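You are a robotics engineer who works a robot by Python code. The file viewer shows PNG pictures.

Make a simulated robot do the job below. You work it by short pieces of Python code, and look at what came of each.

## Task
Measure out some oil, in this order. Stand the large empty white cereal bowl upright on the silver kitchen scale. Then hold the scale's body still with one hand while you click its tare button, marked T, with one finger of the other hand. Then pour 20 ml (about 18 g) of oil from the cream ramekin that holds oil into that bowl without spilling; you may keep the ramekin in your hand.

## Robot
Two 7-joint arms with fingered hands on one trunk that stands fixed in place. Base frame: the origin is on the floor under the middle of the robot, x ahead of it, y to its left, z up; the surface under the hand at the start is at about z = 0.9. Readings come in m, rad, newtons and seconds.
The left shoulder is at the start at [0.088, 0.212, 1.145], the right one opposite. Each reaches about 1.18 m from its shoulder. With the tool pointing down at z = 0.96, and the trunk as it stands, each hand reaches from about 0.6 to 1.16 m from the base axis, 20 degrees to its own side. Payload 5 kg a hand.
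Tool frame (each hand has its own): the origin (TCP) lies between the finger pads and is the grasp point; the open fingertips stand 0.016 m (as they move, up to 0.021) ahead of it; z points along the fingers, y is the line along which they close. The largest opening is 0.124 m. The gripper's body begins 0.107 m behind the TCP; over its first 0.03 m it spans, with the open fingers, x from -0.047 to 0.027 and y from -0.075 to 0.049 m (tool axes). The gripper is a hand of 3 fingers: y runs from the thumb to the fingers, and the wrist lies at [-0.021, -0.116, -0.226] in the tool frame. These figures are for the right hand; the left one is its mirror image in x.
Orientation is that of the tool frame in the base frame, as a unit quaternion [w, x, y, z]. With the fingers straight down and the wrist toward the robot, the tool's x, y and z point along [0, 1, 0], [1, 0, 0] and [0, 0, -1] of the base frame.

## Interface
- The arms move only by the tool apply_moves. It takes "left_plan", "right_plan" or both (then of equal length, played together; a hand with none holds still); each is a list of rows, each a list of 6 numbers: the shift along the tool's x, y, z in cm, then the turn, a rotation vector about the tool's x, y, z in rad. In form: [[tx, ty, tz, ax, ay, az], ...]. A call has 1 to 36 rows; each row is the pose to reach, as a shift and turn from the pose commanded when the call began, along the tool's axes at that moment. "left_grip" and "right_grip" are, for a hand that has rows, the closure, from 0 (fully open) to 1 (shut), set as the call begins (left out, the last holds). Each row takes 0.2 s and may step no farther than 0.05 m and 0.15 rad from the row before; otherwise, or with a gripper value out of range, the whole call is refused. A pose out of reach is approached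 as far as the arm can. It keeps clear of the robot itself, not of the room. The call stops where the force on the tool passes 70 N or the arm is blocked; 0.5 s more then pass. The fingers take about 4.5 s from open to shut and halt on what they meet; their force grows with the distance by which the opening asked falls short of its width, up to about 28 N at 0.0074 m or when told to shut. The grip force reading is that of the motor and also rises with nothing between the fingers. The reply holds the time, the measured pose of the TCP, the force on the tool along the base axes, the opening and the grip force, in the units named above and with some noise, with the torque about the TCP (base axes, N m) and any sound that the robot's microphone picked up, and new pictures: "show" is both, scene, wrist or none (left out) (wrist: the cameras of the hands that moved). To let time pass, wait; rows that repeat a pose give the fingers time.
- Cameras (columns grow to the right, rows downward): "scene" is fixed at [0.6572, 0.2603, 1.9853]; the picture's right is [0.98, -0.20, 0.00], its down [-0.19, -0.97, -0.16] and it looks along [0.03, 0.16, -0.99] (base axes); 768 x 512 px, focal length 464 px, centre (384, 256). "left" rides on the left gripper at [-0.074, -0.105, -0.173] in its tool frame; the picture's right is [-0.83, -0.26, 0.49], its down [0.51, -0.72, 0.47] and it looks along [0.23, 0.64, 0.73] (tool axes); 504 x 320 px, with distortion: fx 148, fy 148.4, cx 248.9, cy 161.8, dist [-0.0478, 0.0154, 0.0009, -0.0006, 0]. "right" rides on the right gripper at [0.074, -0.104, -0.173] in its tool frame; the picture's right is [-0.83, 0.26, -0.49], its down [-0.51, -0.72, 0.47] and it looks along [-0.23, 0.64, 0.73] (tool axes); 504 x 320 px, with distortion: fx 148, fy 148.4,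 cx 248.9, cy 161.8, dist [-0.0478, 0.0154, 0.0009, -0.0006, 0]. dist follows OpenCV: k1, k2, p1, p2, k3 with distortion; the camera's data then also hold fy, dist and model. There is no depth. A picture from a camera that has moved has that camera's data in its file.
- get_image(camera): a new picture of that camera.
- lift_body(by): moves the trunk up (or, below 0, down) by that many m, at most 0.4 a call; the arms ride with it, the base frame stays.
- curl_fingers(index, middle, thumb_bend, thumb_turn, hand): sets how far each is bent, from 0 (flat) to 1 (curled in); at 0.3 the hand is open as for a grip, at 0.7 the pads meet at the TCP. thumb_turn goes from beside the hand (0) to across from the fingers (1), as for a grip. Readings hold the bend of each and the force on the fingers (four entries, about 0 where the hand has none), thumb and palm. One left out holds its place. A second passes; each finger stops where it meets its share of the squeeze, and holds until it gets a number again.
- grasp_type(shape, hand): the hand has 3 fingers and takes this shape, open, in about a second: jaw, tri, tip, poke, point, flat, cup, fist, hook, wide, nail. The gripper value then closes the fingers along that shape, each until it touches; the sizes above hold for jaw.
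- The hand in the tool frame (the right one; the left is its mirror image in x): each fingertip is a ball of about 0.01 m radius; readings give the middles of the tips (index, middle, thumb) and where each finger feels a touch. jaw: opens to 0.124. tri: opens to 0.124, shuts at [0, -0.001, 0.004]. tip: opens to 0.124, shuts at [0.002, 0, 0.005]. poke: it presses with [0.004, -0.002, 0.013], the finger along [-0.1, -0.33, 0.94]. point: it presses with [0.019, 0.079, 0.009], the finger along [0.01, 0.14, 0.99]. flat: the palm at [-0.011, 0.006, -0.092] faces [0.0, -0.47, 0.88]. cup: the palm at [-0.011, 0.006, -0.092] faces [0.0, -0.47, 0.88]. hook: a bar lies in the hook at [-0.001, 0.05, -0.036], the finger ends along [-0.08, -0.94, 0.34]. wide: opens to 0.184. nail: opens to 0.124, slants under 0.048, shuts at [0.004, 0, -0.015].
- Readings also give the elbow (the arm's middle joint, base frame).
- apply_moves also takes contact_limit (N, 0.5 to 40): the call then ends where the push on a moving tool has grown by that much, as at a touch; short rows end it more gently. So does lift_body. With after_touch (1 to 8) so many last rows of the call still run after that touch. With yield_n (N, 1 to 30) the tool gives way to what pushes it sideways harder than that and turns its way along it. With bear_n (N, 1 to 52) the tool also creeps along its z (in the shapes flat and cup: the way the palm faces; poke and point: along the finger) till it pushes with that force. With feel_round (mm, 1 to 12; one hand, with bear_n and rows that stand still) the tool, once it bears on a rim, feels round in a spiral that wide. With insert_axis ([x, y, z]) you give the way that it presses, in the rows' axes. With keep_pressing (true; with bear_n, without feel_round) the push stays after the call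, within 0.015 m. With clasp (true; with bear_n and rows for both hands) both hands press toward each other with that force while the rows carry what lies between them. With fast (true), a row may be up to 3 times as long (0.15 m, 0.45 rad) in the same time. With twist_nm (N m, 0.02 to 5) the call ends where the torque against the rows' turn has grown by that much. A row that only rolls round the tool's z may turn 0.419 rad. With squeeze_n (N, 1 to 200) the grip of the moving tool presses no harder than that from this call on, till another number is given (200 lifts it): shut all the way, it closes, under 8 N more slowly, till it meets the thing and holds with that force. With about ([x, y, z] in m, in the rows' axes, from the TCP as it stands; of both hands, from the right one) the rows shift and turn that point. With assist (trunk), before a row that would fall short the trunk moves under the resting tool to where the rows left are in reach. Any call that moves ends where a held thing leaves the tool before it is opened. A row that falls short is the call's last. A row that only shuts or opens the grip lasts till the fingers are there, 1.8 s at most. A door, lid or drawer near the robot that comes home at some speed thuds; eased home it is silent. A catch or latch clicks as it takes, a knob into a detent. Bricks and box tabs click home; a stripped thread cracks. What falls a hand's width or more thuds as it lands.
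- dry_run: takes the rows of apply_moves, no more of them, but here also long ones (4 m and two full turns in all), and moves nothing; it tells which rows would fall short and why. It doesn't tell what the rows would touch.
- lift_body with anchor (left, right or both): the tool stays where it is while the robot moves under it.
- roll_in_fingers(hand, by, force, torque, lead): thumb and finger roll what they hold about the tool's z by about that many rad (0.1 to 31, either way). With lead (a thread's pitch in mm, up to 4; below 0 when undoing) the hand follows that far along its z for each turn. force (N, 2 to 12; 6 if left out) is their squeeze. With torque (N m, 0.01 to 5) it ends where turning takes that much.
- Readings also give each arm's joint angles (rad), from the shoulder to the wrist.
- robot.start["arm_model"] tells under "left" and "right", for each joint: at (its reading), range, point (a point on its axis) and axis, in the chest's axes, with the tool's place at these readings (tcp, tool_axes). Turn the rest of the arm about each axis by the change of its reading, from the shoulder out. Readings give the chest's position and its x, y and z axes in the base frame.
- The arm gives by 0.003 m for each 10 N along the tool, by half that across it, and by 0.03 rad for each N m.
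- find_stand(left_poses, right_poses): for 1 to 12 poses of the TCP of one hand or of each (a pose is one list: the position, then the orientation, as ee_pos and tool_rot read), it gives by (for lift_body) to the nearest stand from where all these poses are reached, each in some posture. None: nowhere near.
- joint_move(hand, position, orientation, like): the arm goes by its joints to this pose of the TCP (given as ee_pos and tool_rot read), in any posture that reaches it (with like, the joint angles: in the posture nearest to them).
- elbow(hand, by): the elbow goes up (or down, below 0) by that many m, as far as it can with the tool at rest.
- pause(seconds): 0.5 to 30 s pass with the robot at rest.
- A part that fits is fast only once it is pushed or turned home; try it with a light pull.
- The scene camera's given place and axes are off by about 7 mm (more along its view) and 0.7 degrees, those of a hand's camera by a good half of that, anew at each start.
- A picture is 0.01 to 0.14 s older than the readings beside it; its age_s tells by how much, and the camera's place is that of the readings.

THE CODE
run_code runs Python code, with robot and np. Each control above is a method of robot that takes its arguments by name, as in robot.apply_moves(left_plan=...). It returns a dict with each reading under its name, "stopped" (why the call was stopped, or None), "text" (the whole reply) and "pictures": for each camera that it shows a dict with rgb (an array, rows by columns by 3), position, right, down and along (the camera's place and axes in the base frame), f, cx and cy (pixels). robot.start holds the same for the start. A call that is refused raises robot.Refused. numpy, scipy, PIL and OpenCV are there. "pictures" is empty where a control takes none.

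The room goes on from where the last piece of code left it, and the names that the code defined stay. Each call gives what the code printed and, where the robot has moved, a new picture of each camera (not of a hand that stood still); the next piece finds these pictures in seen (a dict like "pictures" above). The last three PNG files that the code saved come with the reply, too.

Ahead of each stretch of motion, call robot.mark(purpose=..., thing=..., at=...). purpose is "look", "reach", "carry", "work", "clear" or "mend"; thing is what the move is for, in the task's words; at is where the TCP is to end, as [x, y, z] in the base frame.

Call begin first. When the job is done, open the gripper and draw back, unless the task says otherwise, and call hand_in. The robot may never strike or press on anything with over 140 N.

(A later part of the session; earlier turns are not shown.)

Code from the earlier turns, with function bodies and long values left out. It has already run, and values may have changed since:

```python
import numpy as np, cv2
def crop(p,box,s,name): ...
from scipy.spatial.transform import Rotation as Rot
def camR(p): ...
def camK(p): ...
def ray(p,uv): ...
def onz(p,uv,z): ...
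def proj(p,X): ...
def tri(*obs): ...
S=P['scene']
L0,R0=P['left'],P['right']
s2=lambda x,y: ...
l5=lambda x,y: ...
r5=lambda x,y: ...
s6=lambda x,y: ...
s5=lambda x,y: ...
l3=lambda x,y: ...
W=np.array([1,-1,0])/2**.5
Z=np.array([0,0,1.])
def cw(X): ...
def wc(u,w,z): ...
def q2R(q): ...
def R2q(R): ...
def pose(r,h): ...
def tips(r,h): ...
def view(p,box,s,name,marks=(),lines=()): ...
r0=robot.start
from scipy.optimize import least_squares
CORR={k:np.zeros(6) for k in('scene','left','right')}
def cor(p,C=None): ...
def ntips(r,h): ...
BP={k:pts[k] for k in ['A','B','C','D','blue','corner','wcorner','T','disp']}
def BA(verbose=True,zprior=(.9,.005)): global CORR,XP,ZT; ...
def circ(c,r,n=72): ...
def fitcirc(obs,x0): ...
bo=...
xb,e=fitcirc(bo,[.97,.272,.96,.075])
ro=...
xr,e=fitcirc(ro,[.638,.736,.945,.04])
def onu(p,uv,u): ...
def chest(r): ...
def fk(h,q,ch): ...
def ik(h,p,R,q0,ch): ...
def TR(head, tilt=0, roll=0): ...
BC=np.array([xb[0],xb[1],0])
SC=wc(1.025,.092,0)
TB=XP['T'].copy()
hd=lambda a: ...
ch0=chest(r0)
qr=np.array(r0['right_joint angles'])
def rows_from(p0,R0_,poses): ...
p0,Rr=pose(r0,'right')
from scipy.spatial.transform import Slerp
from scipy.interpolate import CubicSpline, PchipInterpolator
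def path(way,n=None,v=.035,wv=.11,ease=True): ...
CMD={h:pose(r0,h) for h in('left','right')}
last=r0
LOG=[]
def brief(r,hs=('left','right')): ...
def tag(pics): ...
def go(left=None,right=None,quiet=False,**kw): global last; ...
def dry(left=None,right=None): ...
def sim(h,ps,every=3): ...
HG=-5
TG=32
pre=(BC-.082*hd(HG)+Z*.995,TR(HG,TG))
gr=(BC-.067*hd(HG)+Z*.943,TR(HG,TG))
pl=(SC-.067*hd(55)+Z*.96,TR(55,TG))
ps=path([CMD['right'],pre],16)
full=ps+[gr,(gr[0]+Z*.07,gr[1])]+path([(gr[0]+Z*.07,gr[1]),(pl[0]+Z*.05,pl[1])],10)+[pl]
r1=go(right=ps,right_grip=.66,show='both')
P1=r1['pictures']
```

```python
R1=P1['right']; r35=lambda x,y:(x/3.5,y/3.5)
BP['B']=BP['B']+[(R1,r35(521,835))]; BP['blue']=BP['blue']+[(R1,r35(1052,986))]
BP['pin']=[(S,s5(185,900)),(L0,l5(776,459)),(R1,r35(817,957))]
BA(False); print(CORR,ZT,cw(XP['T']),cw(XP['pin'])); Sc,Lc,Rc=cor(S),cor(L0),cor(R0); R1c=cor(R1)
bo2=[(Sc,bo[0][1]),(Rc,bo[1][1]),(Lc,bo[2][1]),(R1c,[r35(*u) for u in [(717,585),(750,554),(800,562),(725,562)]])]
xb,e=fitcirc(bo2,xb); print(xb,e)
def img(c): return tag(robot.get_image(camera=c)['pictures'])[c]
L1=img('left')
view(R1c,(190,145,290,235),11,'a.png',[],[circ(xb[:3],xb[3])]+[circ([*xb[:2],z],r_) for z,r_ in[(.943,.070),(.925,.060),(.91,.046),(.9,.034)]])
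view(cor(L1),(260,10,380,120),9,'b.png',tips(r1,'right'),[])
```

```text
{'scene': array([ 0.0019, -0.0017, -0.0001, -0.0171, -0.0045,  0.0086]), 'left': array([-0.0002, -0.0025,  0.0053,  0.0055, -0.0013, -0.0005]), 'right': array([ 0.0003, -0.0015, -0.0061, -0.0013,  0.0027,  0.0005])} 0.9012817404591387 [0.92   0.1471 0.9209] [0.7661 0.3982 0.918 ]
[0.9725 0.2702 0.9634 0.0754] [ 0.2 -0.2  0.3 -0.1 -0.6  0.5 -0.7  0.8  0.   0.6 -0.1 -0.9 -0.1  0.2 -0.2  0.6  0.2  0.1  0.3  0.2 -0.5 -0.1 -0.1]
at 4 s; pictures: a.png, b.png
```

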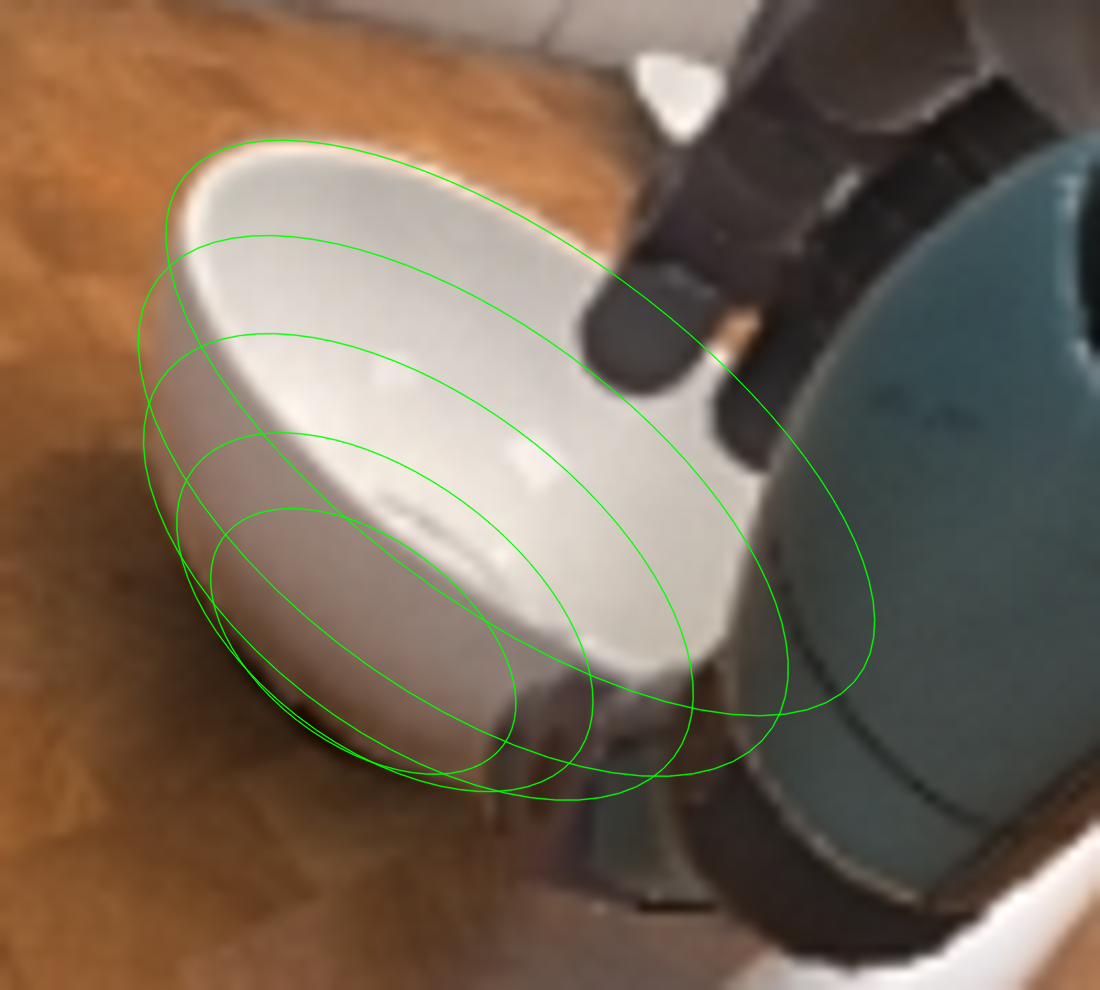

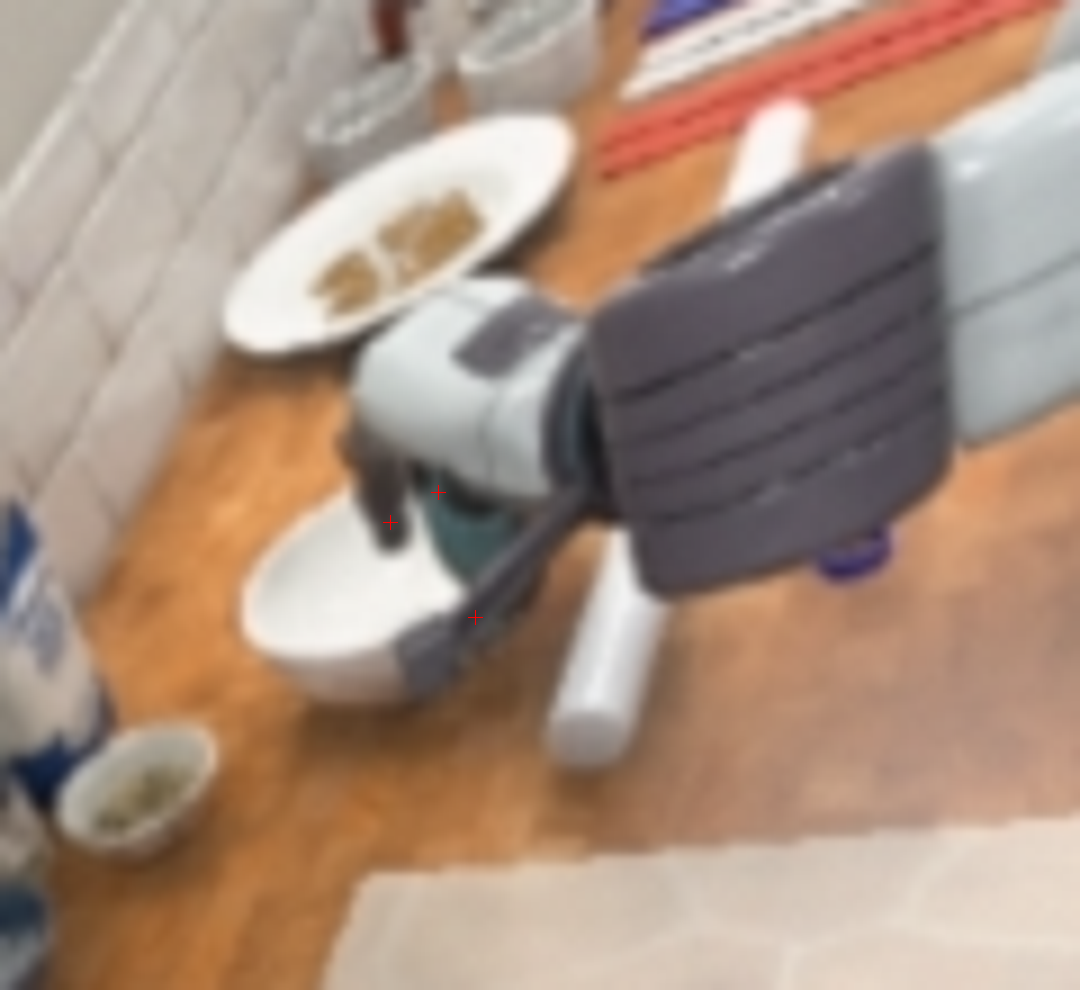

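```python
BC=np.array([xb[0],xb[1],0]); gr=(BC-.066*hd(HG)+Z*.9435,TR(HG,TG))
robot.mark(purpose='reach',thing='large empty white cereal bowl',at=[float(v) for v in gr[0]])
r=go(right=path([CMD['right'],gr],8),contact_limit=5)
if not r['stopped']:
    r2=go(right=[gr],right_grip=1,show='both')
    view(cor(r2['pictures']['right']),(170,110,310,250),7,'a.png',tips(r2,'right'),[circ(xb[:3],xb[3])])
    view(cor(r2['pictures']['scene']),(440,240,580,340),7,'b.png',tips(r2,'right'),[circ(xb[:3],xb[3])])
```

```text
right err uwz [-0.0012  0.001  -0.0008] [-0.0027  0.0038 -0.0004]
t 6.4 stopped None
right uwz [0.8351 0.447  0.9427] {'ee_pos': [0.9066, 0.2744, 0.9427], 'tool_rot': [0.203, 0.709, 0.65, 0.184], 'force': [-0.1, -0.1, -0.2], 'ft_torque': [0.0, 0.01, 0.0], 'gripper_width': 0.043, 'grasp_force': 0.0, 'shape': 'jaw', 'bend': [0.57, 0.57, 0.56, 1.0], 'finger forces': [0.1, 0.0, 0.0, 0.0, 0.0, 0.1], 'fingertips': [[0.0087, 0.0305, 0.0049], [-0.0148, 0.0303, 0.005], [-0.0005, -0.0316, 0.0034]], 'joint angles': [1.998, -0.052, -1.525, 1.307, 0.211, -1.456, 1.511], 'elbow': [0.5611, -0.1508, 1.0713]}
{"right joints allow a turn about the tool's z of": [1.047, -2.618], 'trunk travel left (down, up)': [-0.337, 0.226], 'chest position': [0.0715, 0.0005, 1.1556], 'chest axes': [[0.8365, 0.0, -0.5479], [0.0, 1.0, 0.0], [0.5479, 0.0, 0.8365]]}
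right err uwz [-0.0007  0.0011 -0.0003] [-0.0016 -0.0039 -0.    ]
t 9.1 stopped None
right uwz [0.8355 0.4472 0.9432] {'ee_pos': [0.907, 0.2746, 0.9432], 'tool_rot': [0.205, 0.708, 0.649, 0.187], 'force': [1.5, 0.4, 0.6], 'mean force': [0.57, -0.15, 0.27], 'ft_torque': [0.0, -0.21, 0.03], 'gripper_width': 0.0068, 'grasp_force': 28.0, 'shape': 'jaw', 'bend': [0.69, 0.68, 0.72, 1.0], 'finger forces': [16.1, 6.9, 0.0, 0.0, 23.7, 0.0], 'fingertips': [[0.0073, 0.0124, 0.0049], [-0.0166, 0.014, 0.0042], [0.0, -0.0087, 0.0025]], 'touch': [[0.008, 0.005, 0.0035], [-0.0163, 0.0064, 0.0018], [0.0003, -0.004, -0.0049]], 'joint angles': [1.998, -0.052, -1.527, 1.307, 0.206, -1.454, 1.515], 'elbow': [0.5611, -0.1508, 1.0713]}
{"right joints allow a turn about the tool's z of": [1.047, -2.618], 'trunk travel left (down, up)': [-0.337, 0.226], 'chest position': [0.0715, 0.0005, 1.1556], 'chest axes': [[0.8365, 0.0, -0.5479], [0.0, 1.0, 0.0], [0.5479, 0.0, 0.8365]]}
at 9 s; pictures: scene, right, a.png, b.png
```

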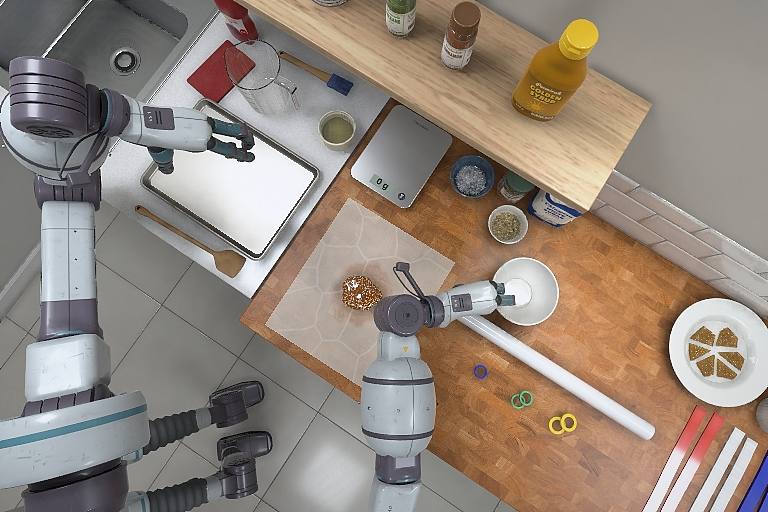

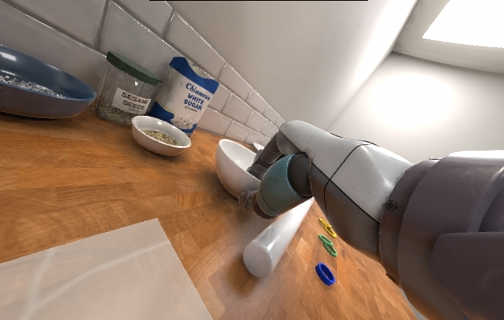

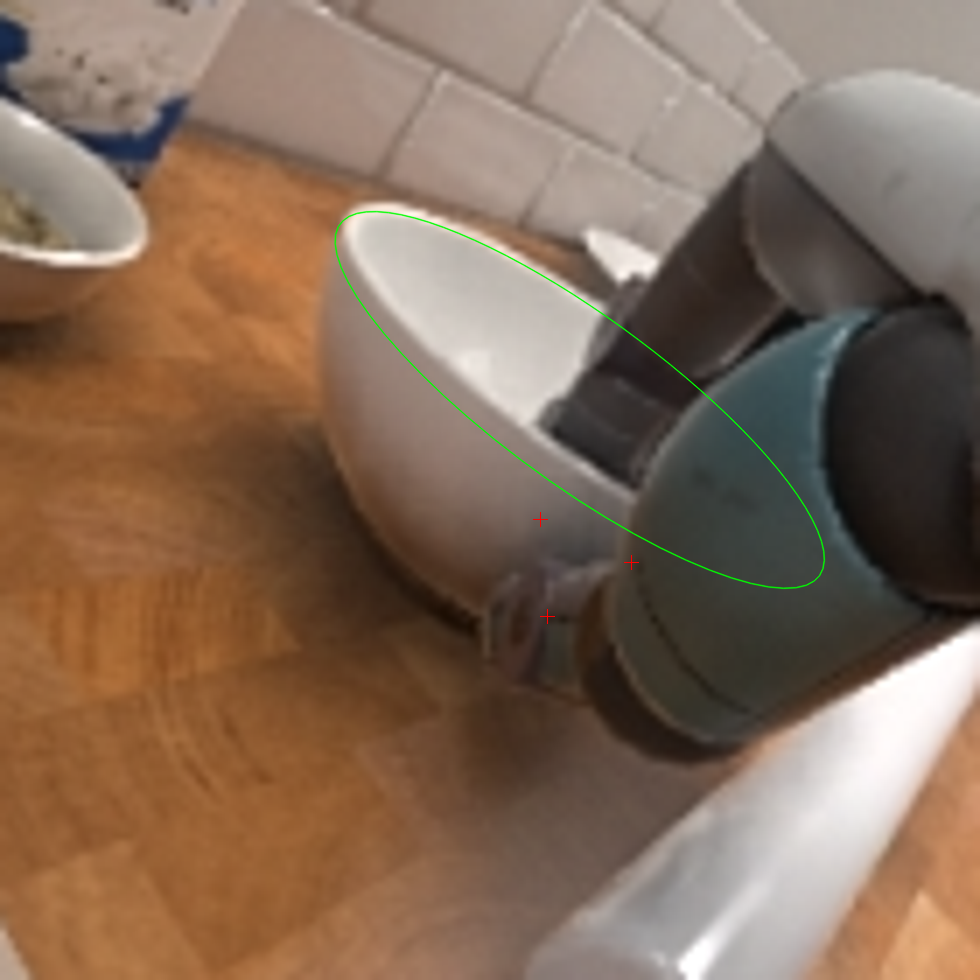

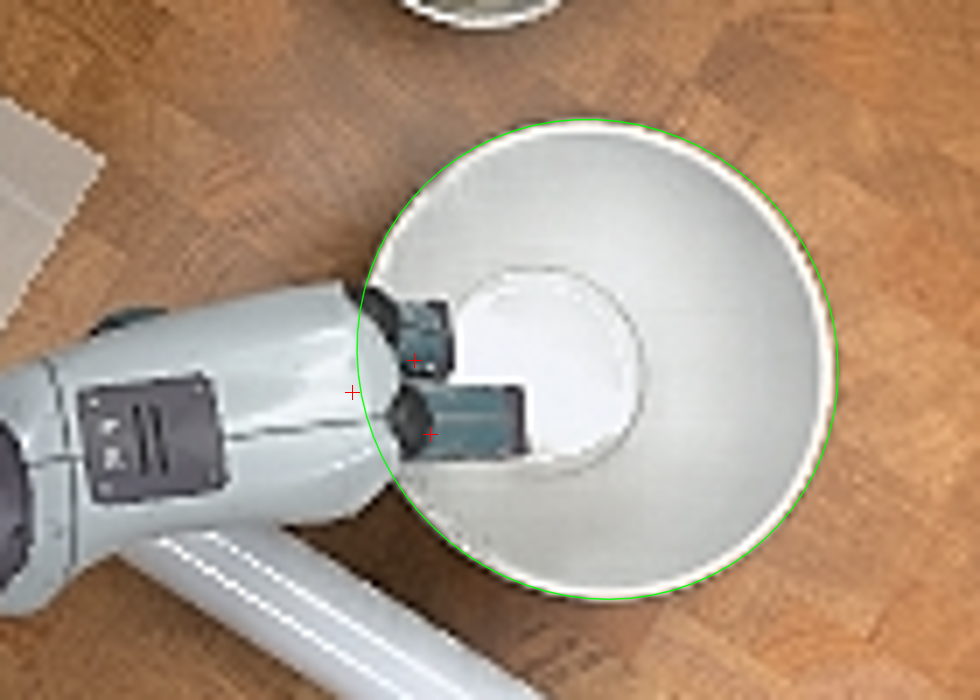

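```python
robot.mark(purpose='carry',thing='large empty white cereal bowl',at=[float(v) for v in pl[0]])
up=(gr[0]+Z*.075-.01*W,gr[1])
r3=go(right=path([gr,(gr[0]+Z*.04,gr[1]),up],8),show='both')
P3=r3['pictures']; d=up[0]-gr[0]
view(cor(P3['right']),(170,110,310,250),7,'a.png',tips(r3,'right'),[circ(xb[:3]+d,xb[3])])
view(cor(P3['scene']),(450,230,590,330),7,'b.png',tips(r3,'right'),[circ(xb[:3]+d,xb[3])])
L3=img('left'); view(cor(L3),(250,10,370,120),8,'c.png',[],[circ(xb[:3]+d,xb[3])])
```

```text
right err uwz [0.0009 0.0006 0.0011] [-0.004   0.0052 -0.0008]
t 11.7 stopped None
right uwz [0.8371 0.4366 1.0196] {'ee_pos': [0.9007, 0.2832, 1.0196], 'tool_rot': [0.203, 0.709, 0.65, 0.183], 'force': [0.6, -0.7, -3.8], 'ft_torque': [0.02, 0.21, 0.02], 'gripper_width': 0.0065, 'grasp_force': 28.7, 'shape': 'jaw', 'bend': [0.69, 0.67, 0.69, 1.0], 'finger forces': [17.5, 8.8, 0.0, 0.0, 27.8, 0.0], 'fingertips': [[0.0073, 0.0124, 0.0049], [-0.0151, 0.0143, 0.004], [-0.0001, -0.0086, 0.0019]], 'touch': [[0.0081, 0.0059, 0.0026], [-0.0176, 0.0083, 0.0014], [0.0003, -0.0015, 0.0031]], 'joint angles': [2.122, -0.061, -1.524, 1.323, 0.335, -1.492, 1.492], 'elbow': [0.563, -0.1465, 1.1335]}
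{"right joints allow a turn about the tool's z of": [1.047, -2.618], 'trunk travel left (down, up)': [-0.337, 0.226], 'chest position': [0.0715, 0.0, 1.157], 'chest axes': [[0.8368, 0.0, -0.5474], [0.0, 1.0, -0.0001], [0.5474, 0.0, 0.8368]]}
at 12 s; pictures: scene, right, a.png, b.png, c.png
```

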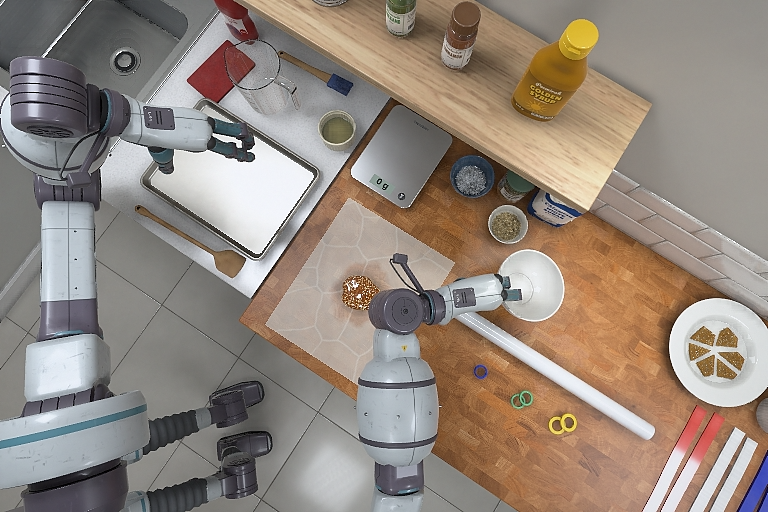

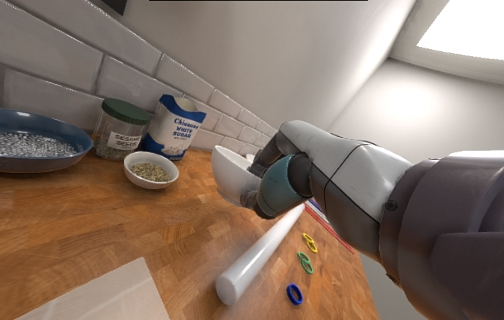

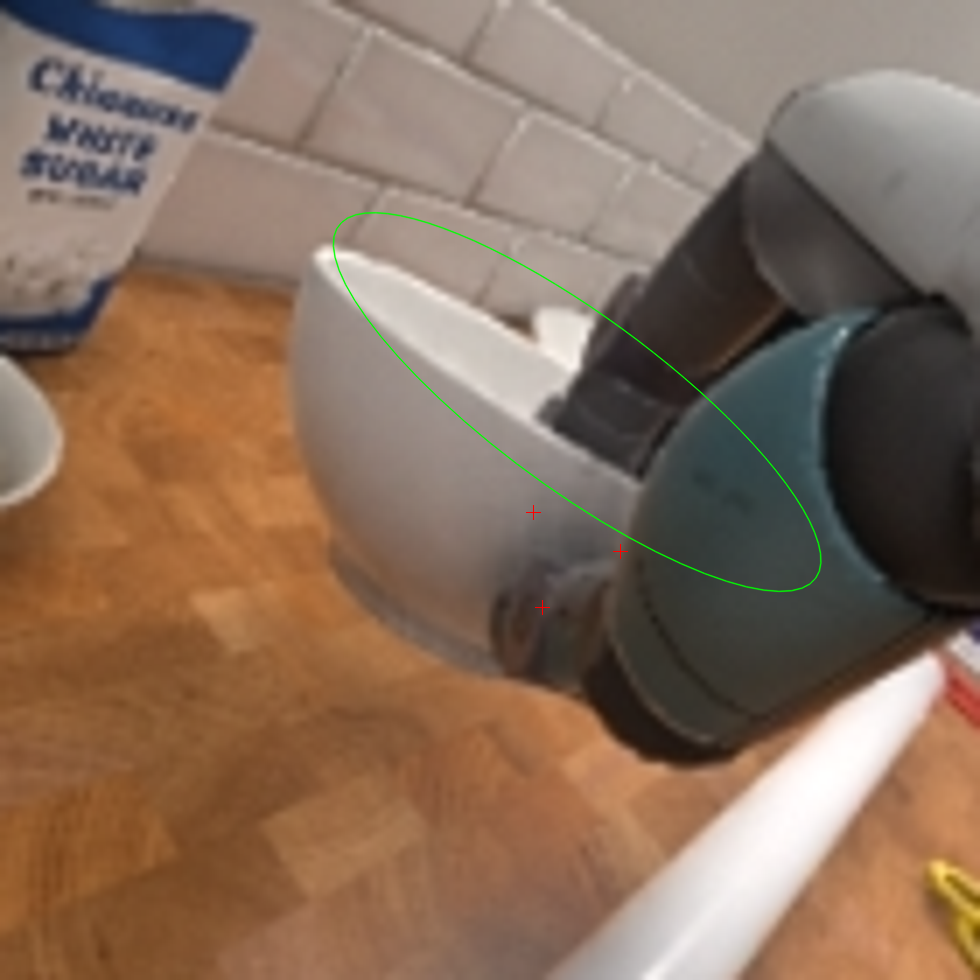

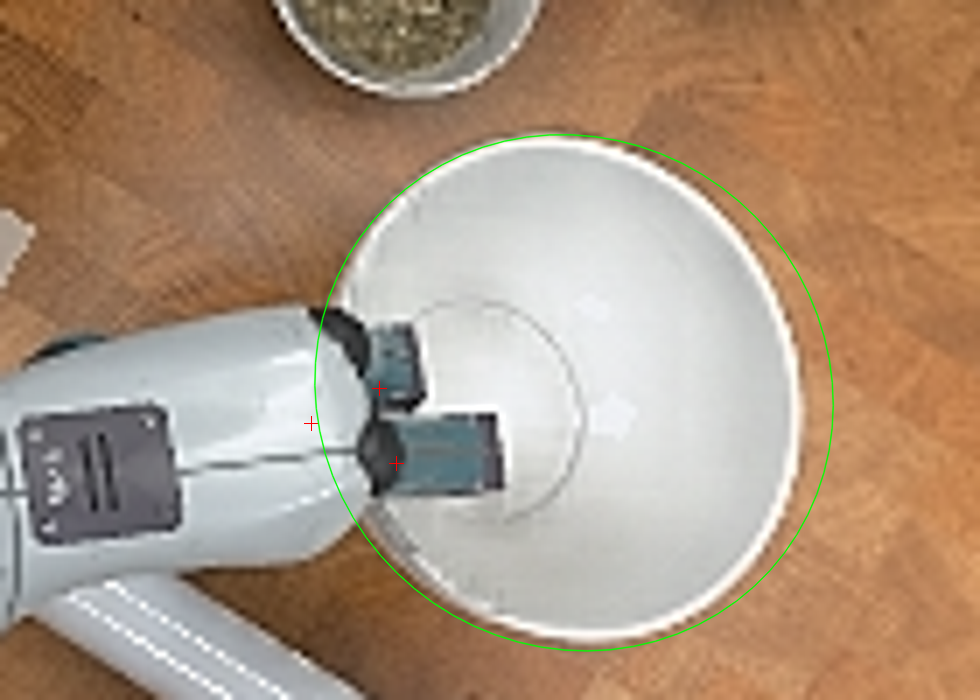

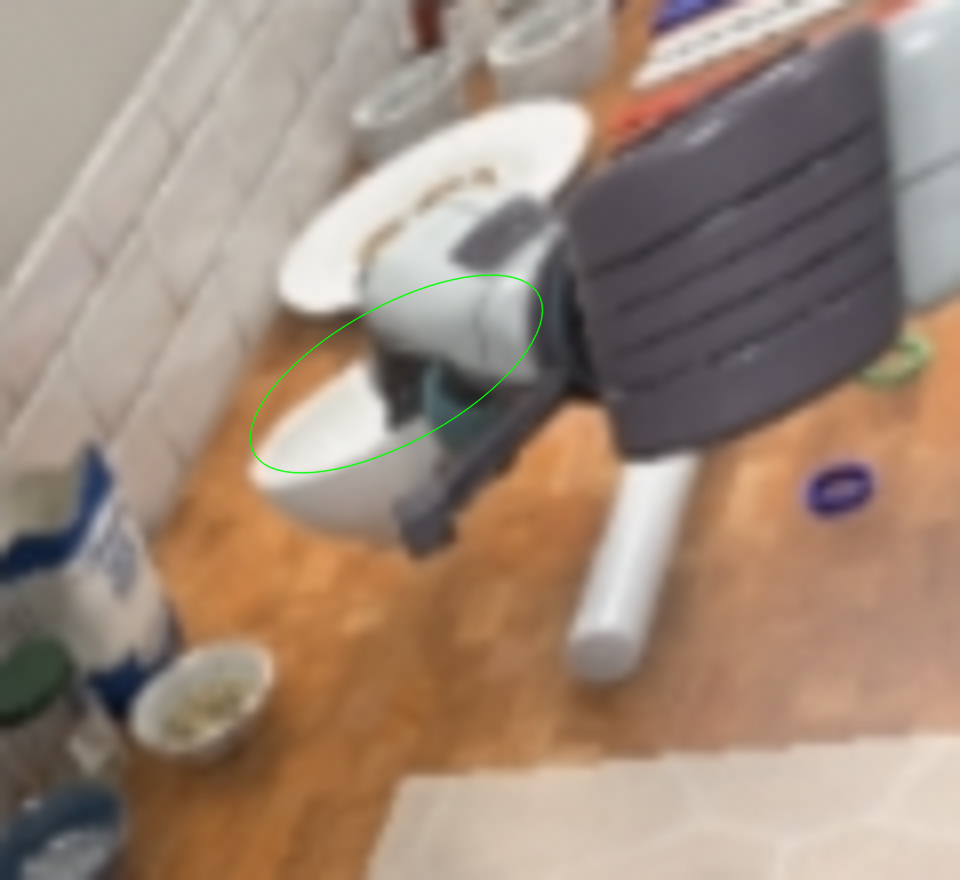

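```python
def circ3(c,n,r,N=72):
    n=np.array(n)/np.linalg.norm(n); a=np.cross([0,1,0.],n);a/=np.linalg.norm(a);b=np.cross(n,a);t=np.linspace(0,2*np.pi,N)[:,None]
    return np.array(c)+r*(np.cos(t)*a+np.sin(t)*b)
def fit3(obs,c0,n0,rad):
    def f(x):
        r=[]
        for p,uvs in obs:
            c=proj(p,circ3(x[:3],[x[3],x[4],1],rad,1440))
            for u in uvs:
                d=np.linalg.norm(c-u,axis=1);i=min(max(d.argmin(),1),1438);t=c[i+1]-c[i-1];t/=np.linalg.norm(t);e=u-c[i];r.append(t[0]*e[1]-t[1]*e[0])
        return np.array(r)
    s=least_squares(f,[*c0,n0[0]/n0[2],n0[1]/n0[2]],x_scale=[.01]*3+[.1]*2); n=np.array([s.x[3],s.x[4],1]);return s.x[:3],n/np.linalg.norm(n),np.round(s.fun,1)
def px(box,s,l): return [(box[0]+x/s,box[1]+y/s) for x,y in l]
o=[(cor(P3['scene']),px((450,230),7,[(545,131),(803,420),(590,643),(400,199),(730,235),(745,570),(430,574),(348,280)])),
(cor(P3['right']),px((170,110),7,[(313,256),(335,245),(430,281),(520,334),(400,342),(480,398),(560,443),(630,482)]))]
cb,nb,e=fit3(o,xb[:3]+d-Z*.015,[.2,0,1],.0754); print(cb,nb,e,np.degrees(np.arccos(nb[2])))
p3,R3=pose(r3,'right'); cb_t=R3.T@(cb-p3); nb_t=R3.T@nb; print(cb_t,nb_t)
for t in (40,44,46,48): print(t,TR(0,t)@nb_t,TR(0,t)@(cb_t-.063*nb_t))
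view(cor(P3['right']),(170,110,310,250),7,'a.png',[],[circ3(cb,nb,.0754),circ3(cb-.063*nb,nb,.035)])
```

```text
[0.967  0.279  1.0322] [0.1984 0.0163 0.98  ] [ 0.3 -0.4 -0.  -0.9 -1.5 -0.5 -0.8 -0.7  0.   0.6  0.8  0.1  0.5  0.5 -0.1 -0.3] 11.483964494685578
[0.0016 0.0631 0.0242] [ 0.0294  0.6823 -0.7305]
40 [0.0531 0.0294 0.9982] [ 0.0605 -0.0003 -0.0409]
44 [-0.0167  0.0294  0.9994] [ 0.0633 -0.0003 -0.0366]
46 [-0.0515  0.0294  0.9982] [ 0.0645 -0.0003 -0.0343]
48 [-0.0863  0.0294  0.9958] [ 0.0657 -0.0003 -0.0321]
at 12 s; pictures: a.png
```

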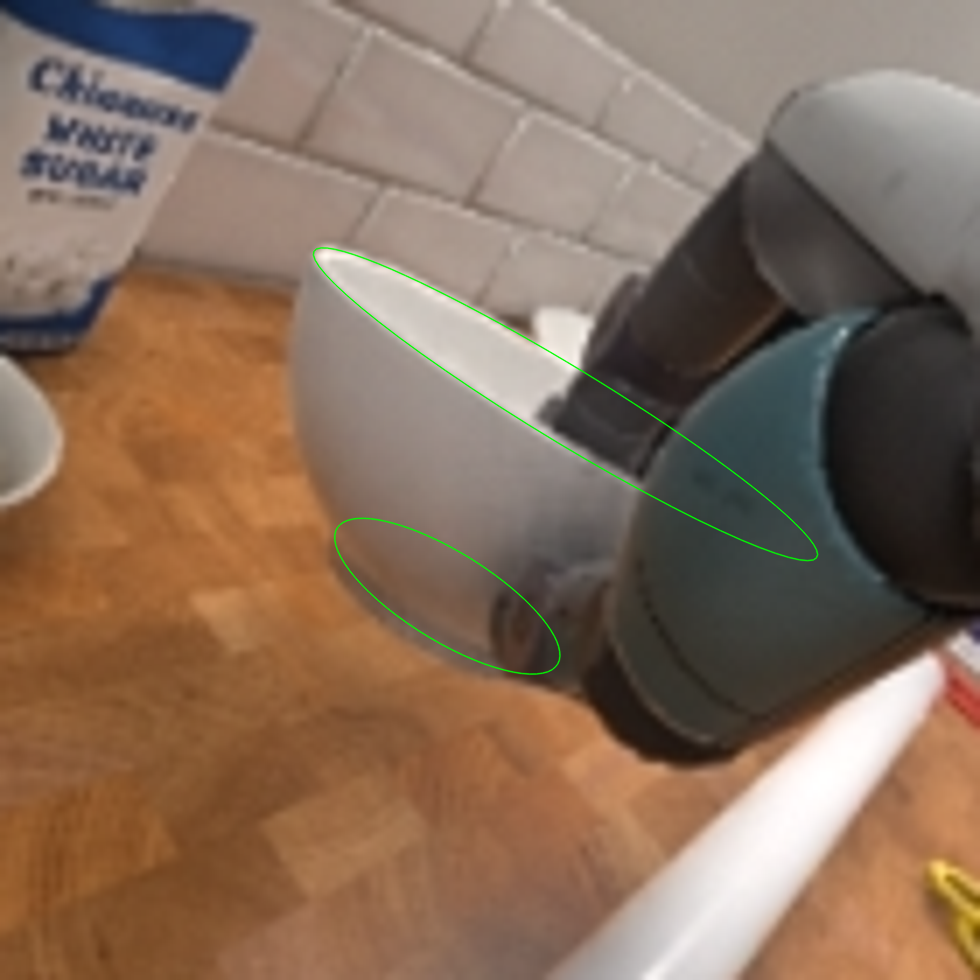

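```python
SC=wc(1.022,.092,0); HP=48; TP=42
pl=(SC-.062*hd(HP)+Z*(.917+.040),TR(HP,TP))
ab=(pl[0]+Z*.022,pl[1])
way=[CMD['right'],(wc(.86,.27,1.022),TR(20,38)),(wc(.935,.125,1.008),TR(43,42)),ab]
ps=path(way,18); sim('right',ps+[pl]); dry(right=ps+[pl])
robot.mark(purpose='carry',thing='large empty white cereal bowl',at=[float(v) for v in pl[0]])
r4=go(right=ps,show='both'); P4=r4['pictures']
p4,R4=pose(r4,'right'); c4=p4+R4@cb_t; n4=R4@nb_t
def rect(u0,u1,w0,w1,z): 
    c=[(u0,w0),(u0,w1),(u1,w1),(u1,w0),(u0,w0)]
    return [wc(*(np.array(a)*(1-t)+np.array(b)*t),z) for a,b in zip(c,c[1:]) for t in np.linspace(0,1,12)]
ln=[circ3(c4,n4,.0754),circ3(c4-.063*n4,n4,.035),rect(.897,1.116,.008,.178,.918)]
view(cor(P4['right']),(90,120,330,280),6,'a.png',[],[])
view(cor(P4['scene']),(330,90,470,230),7,'b.png',[],ln)
L4=img('left'); view(cor(L4),(190,90,330,200),8,'c.png',[],ln)
```

```text
0 [ 2.12 -0.06 -1.53  1.33  0.33 -1.49  1.5 ] 0.0 elbow [0.295 0.502 1.133] wrist [0.678 0.281 1.148]
3 [ 2.12 -0.06 -1.54  1.41  0.3  -1.44  1.5 ] 0.0 elbow [0.295 0.502 1.132] wrist [0.659 0.251 1.144]
6 [ 2.11 -0.09 -1.56  1.47  0.26 -1.32  1.49] 0.0 elbow [0.303 0.491 1.129] wrist [0.642 0.206 1.133]
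9 [ 2.11 -0.15 -1.57  1.44  0.22 -1.13  1.46] 0.0 elbow [0.32  0.465 1.125] wrist [0.652 0.172 1.122]
12 [ 2.09 -0.25 -1.59  1.31  0.19 -0.89  1.43] 0.0 elbow [0.342 0.425 1.117] wrist [0.683 0.143 1.105]
15 [ 2.06 -0.33 -1.62  1.15  0.17 -0.68  1.41] 0.0 elbow [0.357 0.388 1.103] wrist [0.717 0.131 1.078]
18 [ 2.01 -0.35 -1.63  1.1   0.12 -0.63  1.43] 0.0 elbow [0.359 0.377 1.082] wrist [0.725 0.129 1.047]
every row is in reach
right fingertips at the last pose, as now bent (base frame): [[0.75, 0.624, 0.96], [0.767, 0.61, 0.963], [0.744, 0.607, 0.949]]
right err uwz [-0.0012  0.0009 -0.0009] [-0.006   0.0007  0.0009]
t 15.9 stopped None
right uwz [0.9588 0.0962 0.9781] {'ee_pos': [0.746, 0.61, 0.9781], 'tool_rot': [0.129, 0.334, 0.873, 0.332], 'force': [0.9, 0.0, -3.1], 'ft_torque': [-0.16, 0.19, 0.03], 'gripper_width': 0.0058, 'grasp_force': 28.7, 'shape': 'jaw', 'bend': [0.7, 0.68, 0.69, 1.0], 'finger forces': [17.9, 9.5, 0.1, 0.0, 29.7, 0.0], 'fingertips': [[0.0062, 0.0102, 0.0037], [-0.017, 0.0139, 0.0045], [-0.0007, -0.0096, 0.0019]], 'touch': [[0.0078, 0.0048, 0.0007], [-0.0186, 0.008, 0.0002], [-0.0005, -0.0014, 0.0019]], 'joint angles': [2.042, -0.346, -1.621, 1.119, 0.171, -0.641, 1.396], 'elbow': [0.5232, -0.0146, 1.0968]}
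{"right joints allow a turn about the tool's z of": [0.349, -0.873], 'trunk travel left (down, up)': [-0.337, 0.226], 'chest position': [0.0712, -0.0003, 1.1575], 'chest axes': [[0.8372, -0.0001, -0.5469], [0.0, 1.0, -0.0003], [0.5469, 0.0002, 0.8372]]}
at 16 s; pictures: scene, right, a.png, b.png, c.png
```

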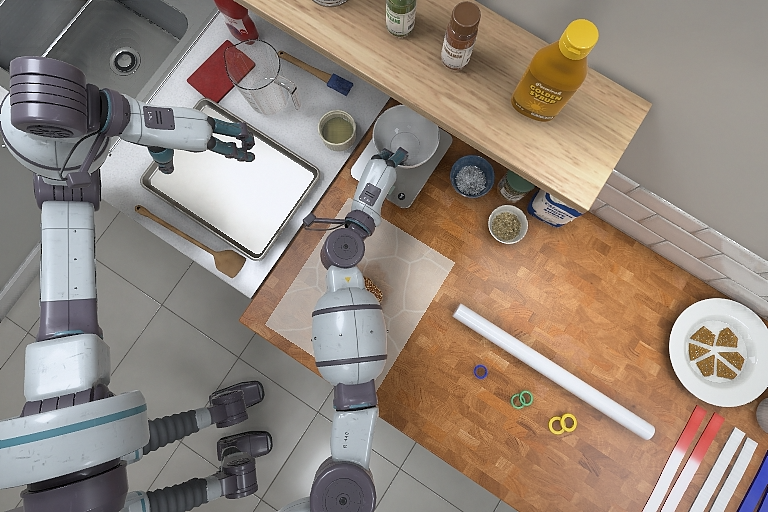

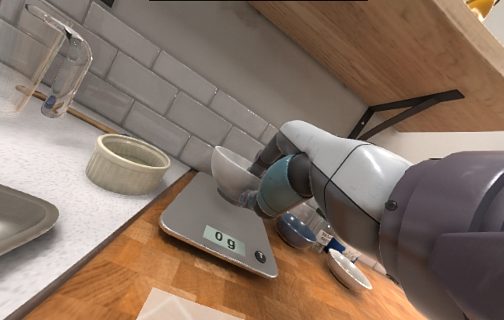

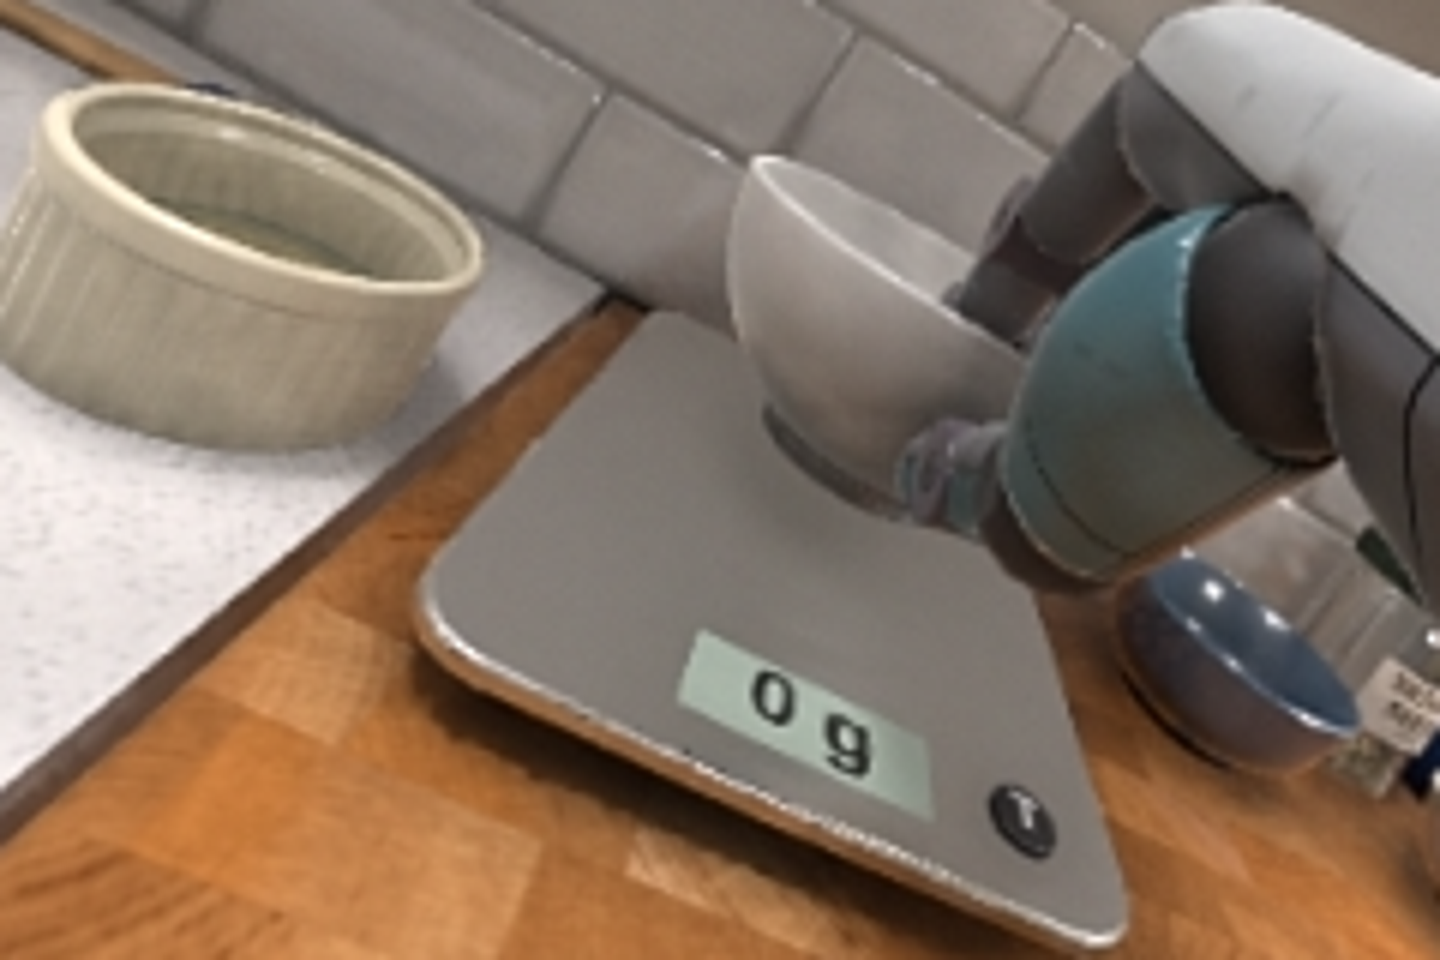

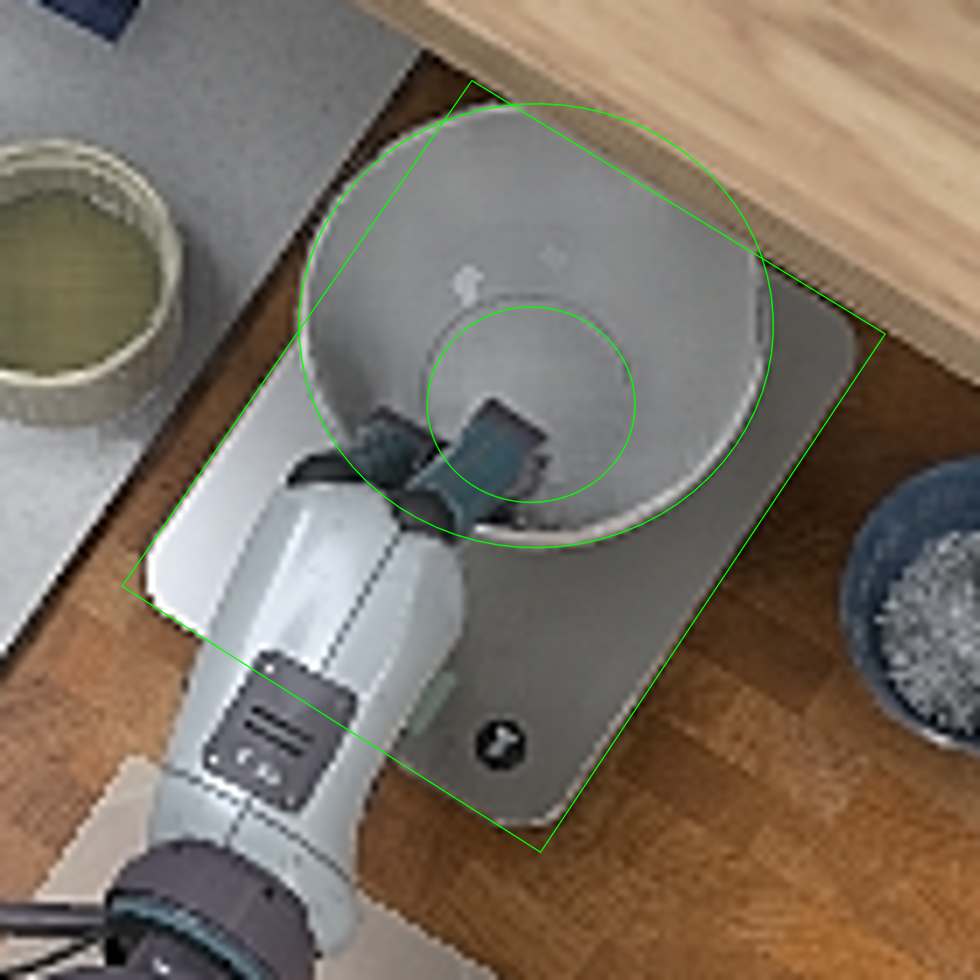

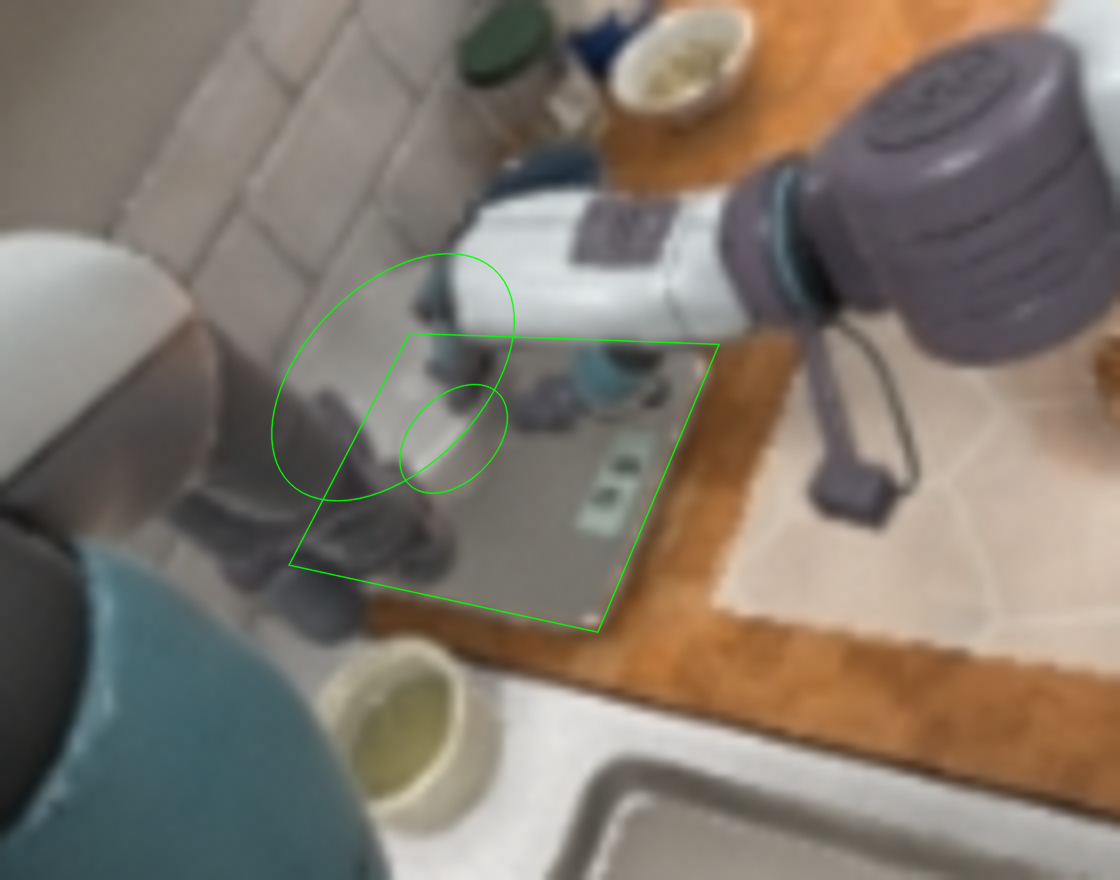

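```python
R4p=P4['right']; r6=lambda x,y:(90+x/6,120+y/6)
BP['T']=BP['T']+[(R4p,r6(1023,816))]
for k,a,b in [('d1',(568,623),(703,628)),('d2',(692,702),(927,737)),('d3',(660,750),(935,823)),('d4',(535,670),(676,701))]: BP[k]=[(S,s6(*a)),(R4p,r6(*b))]
BP['A']=BP['A']+[(R4p,(152.3,288))]
BA(); Sc,Lc=cor(S),cor(L0); R4c=cor(R4p)
ro2=[(Sc,ro[0][1]),(Lc,ro[1][1]),(R4c,[r6(*u) for u in [(140,81),(300,112),(420,172),(484,245),(62,96)]])]
xr,e=fitcirc(ro2,xr); print(xr,cw(xr[:3]),e)
zs=np.mean([XP[k][2] for k in('d1','d2','d3','d4')]); print(zs)
print([cw(onz(R4c,r6(*u),zs))[:2] for u in [(440,553),(640,318),(480,665),(1050,928),(1122,890),(1040,610)]])
view(R4c,(70,115,190,210),10,'a.png',[],[circ(xr[:3],xr[3]),circ([*xr[:2],.902],.041),circ([*xr[:2],.92],.038)])
view(R4c,(130,160,300,310),7,'b.png',[XP['T'],XP['A']],[rect(.897,1.116,.008,.178,zs),rect(.897,1.116,.008,.178,.9)])
o=[(cor(P4['scene']),px((330,90),7,[(298,325),(345,188),(470,105),(768,320),(720,462),(550,547),(345,455)])),
(R4c,[r6(*u) for u in [(749,160),(770,154),(860,186),(950,240),(810,234),(900,294),(1020,356)]])]
cb,nb,e=fit3(o,c4,n4,.0754); print(cw(cb),cw(nb),e,cw(cb-.063*nb))
```

```text
{'scene': array([ 0.0021, -0.0017,  0.0002, -0.0172, -0.0051,  0.0092]), 'left': array([-0.0004, -0.0024,  0.0052,  0.005 , -0.001 , -0.0003]), 'right': array([ 0.0004, -0.0014, -0.0068, -0.0015,  0.0022, -0.    ])} 0.9015126282927567 10.32190314116496
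A [0.6316 0.575  0.9015] [0.8532 0.04   0.9015] [array([-0.2, -0.3]), array([-0.3, -0. ]), array([0.1, 0.1])]
B [0.846  0.3682 0.9014] [0.8586 0.3379 0.9014] [array([0. , 0.3]), array([ 0.4, -0.2]), array([0. , 0.1]), array([-0.2, -0.2])]
C [0.5997 0.1105 0.9012] [0.5022 0.3459 0.9012] [array([-0.3,  0. ]), array([-0.2, -0.5])]
D [0.3832 0.3173 0.9015] [0.4954 0.0466 0.9015] [array([ 0.2, -0.3]), array([0.2, 0. ])]
blue [0.8457 0.114  0.9048] [0.6786 0.5174 0.9048] [array([ 0.1, -0. ]), array([0. , 0.1]), array([0. , 0.1]), array([-0.1,  0.1])]
corner [0.3253 0.3393 0.9018] [ 0.47   -0.0099  0.9018] [array([-0. ,  0.5]), array([-0.3,  0.2])]
wcorner [0.36   0.3849 0.9064] [ 0.5267 -0.0176  0.9064] [array([-0.,  0.]), array([-0., -0.])]
T [0.7544 0.5474 0.9194] [0.9205 0.1464 0.9194] [array([-0. , -0.1]), array([-0.2,  0.3]), array([0.1, 0.1])]
disp [0.7162 0.5867 0.9151] [0.9213 0.0916 0.9151] [array([ 0., -0.]), array([ 0.1, -0. ])]
g1 [0.9291 0.0379 0.9149] [0.6838 0.6302 0.9149] [array([-0., -0.]), array([ 0.1, -0. ])]
g2 [0.9132 0.0335 0.9035] [0.6695 0.622  0.9035] [array([0.1, 0.1]), array([-0.2,  0. ])]
y1 [ 1.0088 -0.0312  0.9138] [0.6913 0.7354 0.9138] [array([-0. , -0.1]), array([0.2, 0.1])]
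y2 [ 0.9852 -0.0348  0.9045] [0.672  0.7212 0.9045] [array([-0.1,  0. ]), array([ 0.1, -0.1])]
cinn_top [0.845  0.634  1.4278] [1.0459 0.1492 1.4278] [array([0.2, 0.4]), array([-0.7,  0.3])]
pin [0.8227 0.2601 0.918 ] [0.7657 0.3978 0.918 ] [array([ 0. , -0.1]), array([ 0.2, -0.1]), array([-0., -0.])]
d1 [0.7036 0.6141 0.9185] [0.9317 0.0633 0.9185] [array([0.1, 0.2]), array([-0.1, -0.1])]
d2 [0.7449 0.5728 0.9188] [0.9317 0.1217 0.9188] [array([-0. , -0.1]), array([0., 0.])]
d3 [0.7285 0.5558 0.9183] [0.9081 0.1221 0.9183] [array([0. , 0.2]), array([-0. , -0.1])]
d4 [0.6868 0.5983 0.9178] [0.9087 0.0626 0.9178] [array([0.1, 0.1]), array([-0. , -0.1])]
[array([-0.3, -0.2]), array([ 0.1, -0.4]), array([ 0.3, -0.5]), array([ 2.6, -2.2]), array([ 0.7, -0. ]), array([-0. , -1.2]), array([0.3, 0.4]), array([ 1.3, -1.6])]
[0.6389 0.7357 0.9453 0.0444] [ 0.972  -0.0685  0.9453] [-0.   0.2  0.1  0.9  0.8 -0.  -0.2  0.6 -0.1  0.1 -0.1  0.2 -0.6 -0.4  0.7  0.6 -0.3 -1. ]
0.9183687336191436
[array([0.9158, 0.0097]), array([1.0762, 0.0074]), array([0.8949, 0.0276]), array([0.8949, 0.1483]), array([0.9135, 0.1726]), array([1.0217, 0.1744])]
[1.0222 0.0899 1.0023] [ 0.0031 -0.0472  0.9989] [-0.2  0.1  0.3 -0.5  0.4  0.5 -0.3 -0.1  0.3  0.5 -0.6  0.7  0.3 -0.9] [1.022  0.0929 0.9393]
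at 16 s; pictures: a.png, b.png
```

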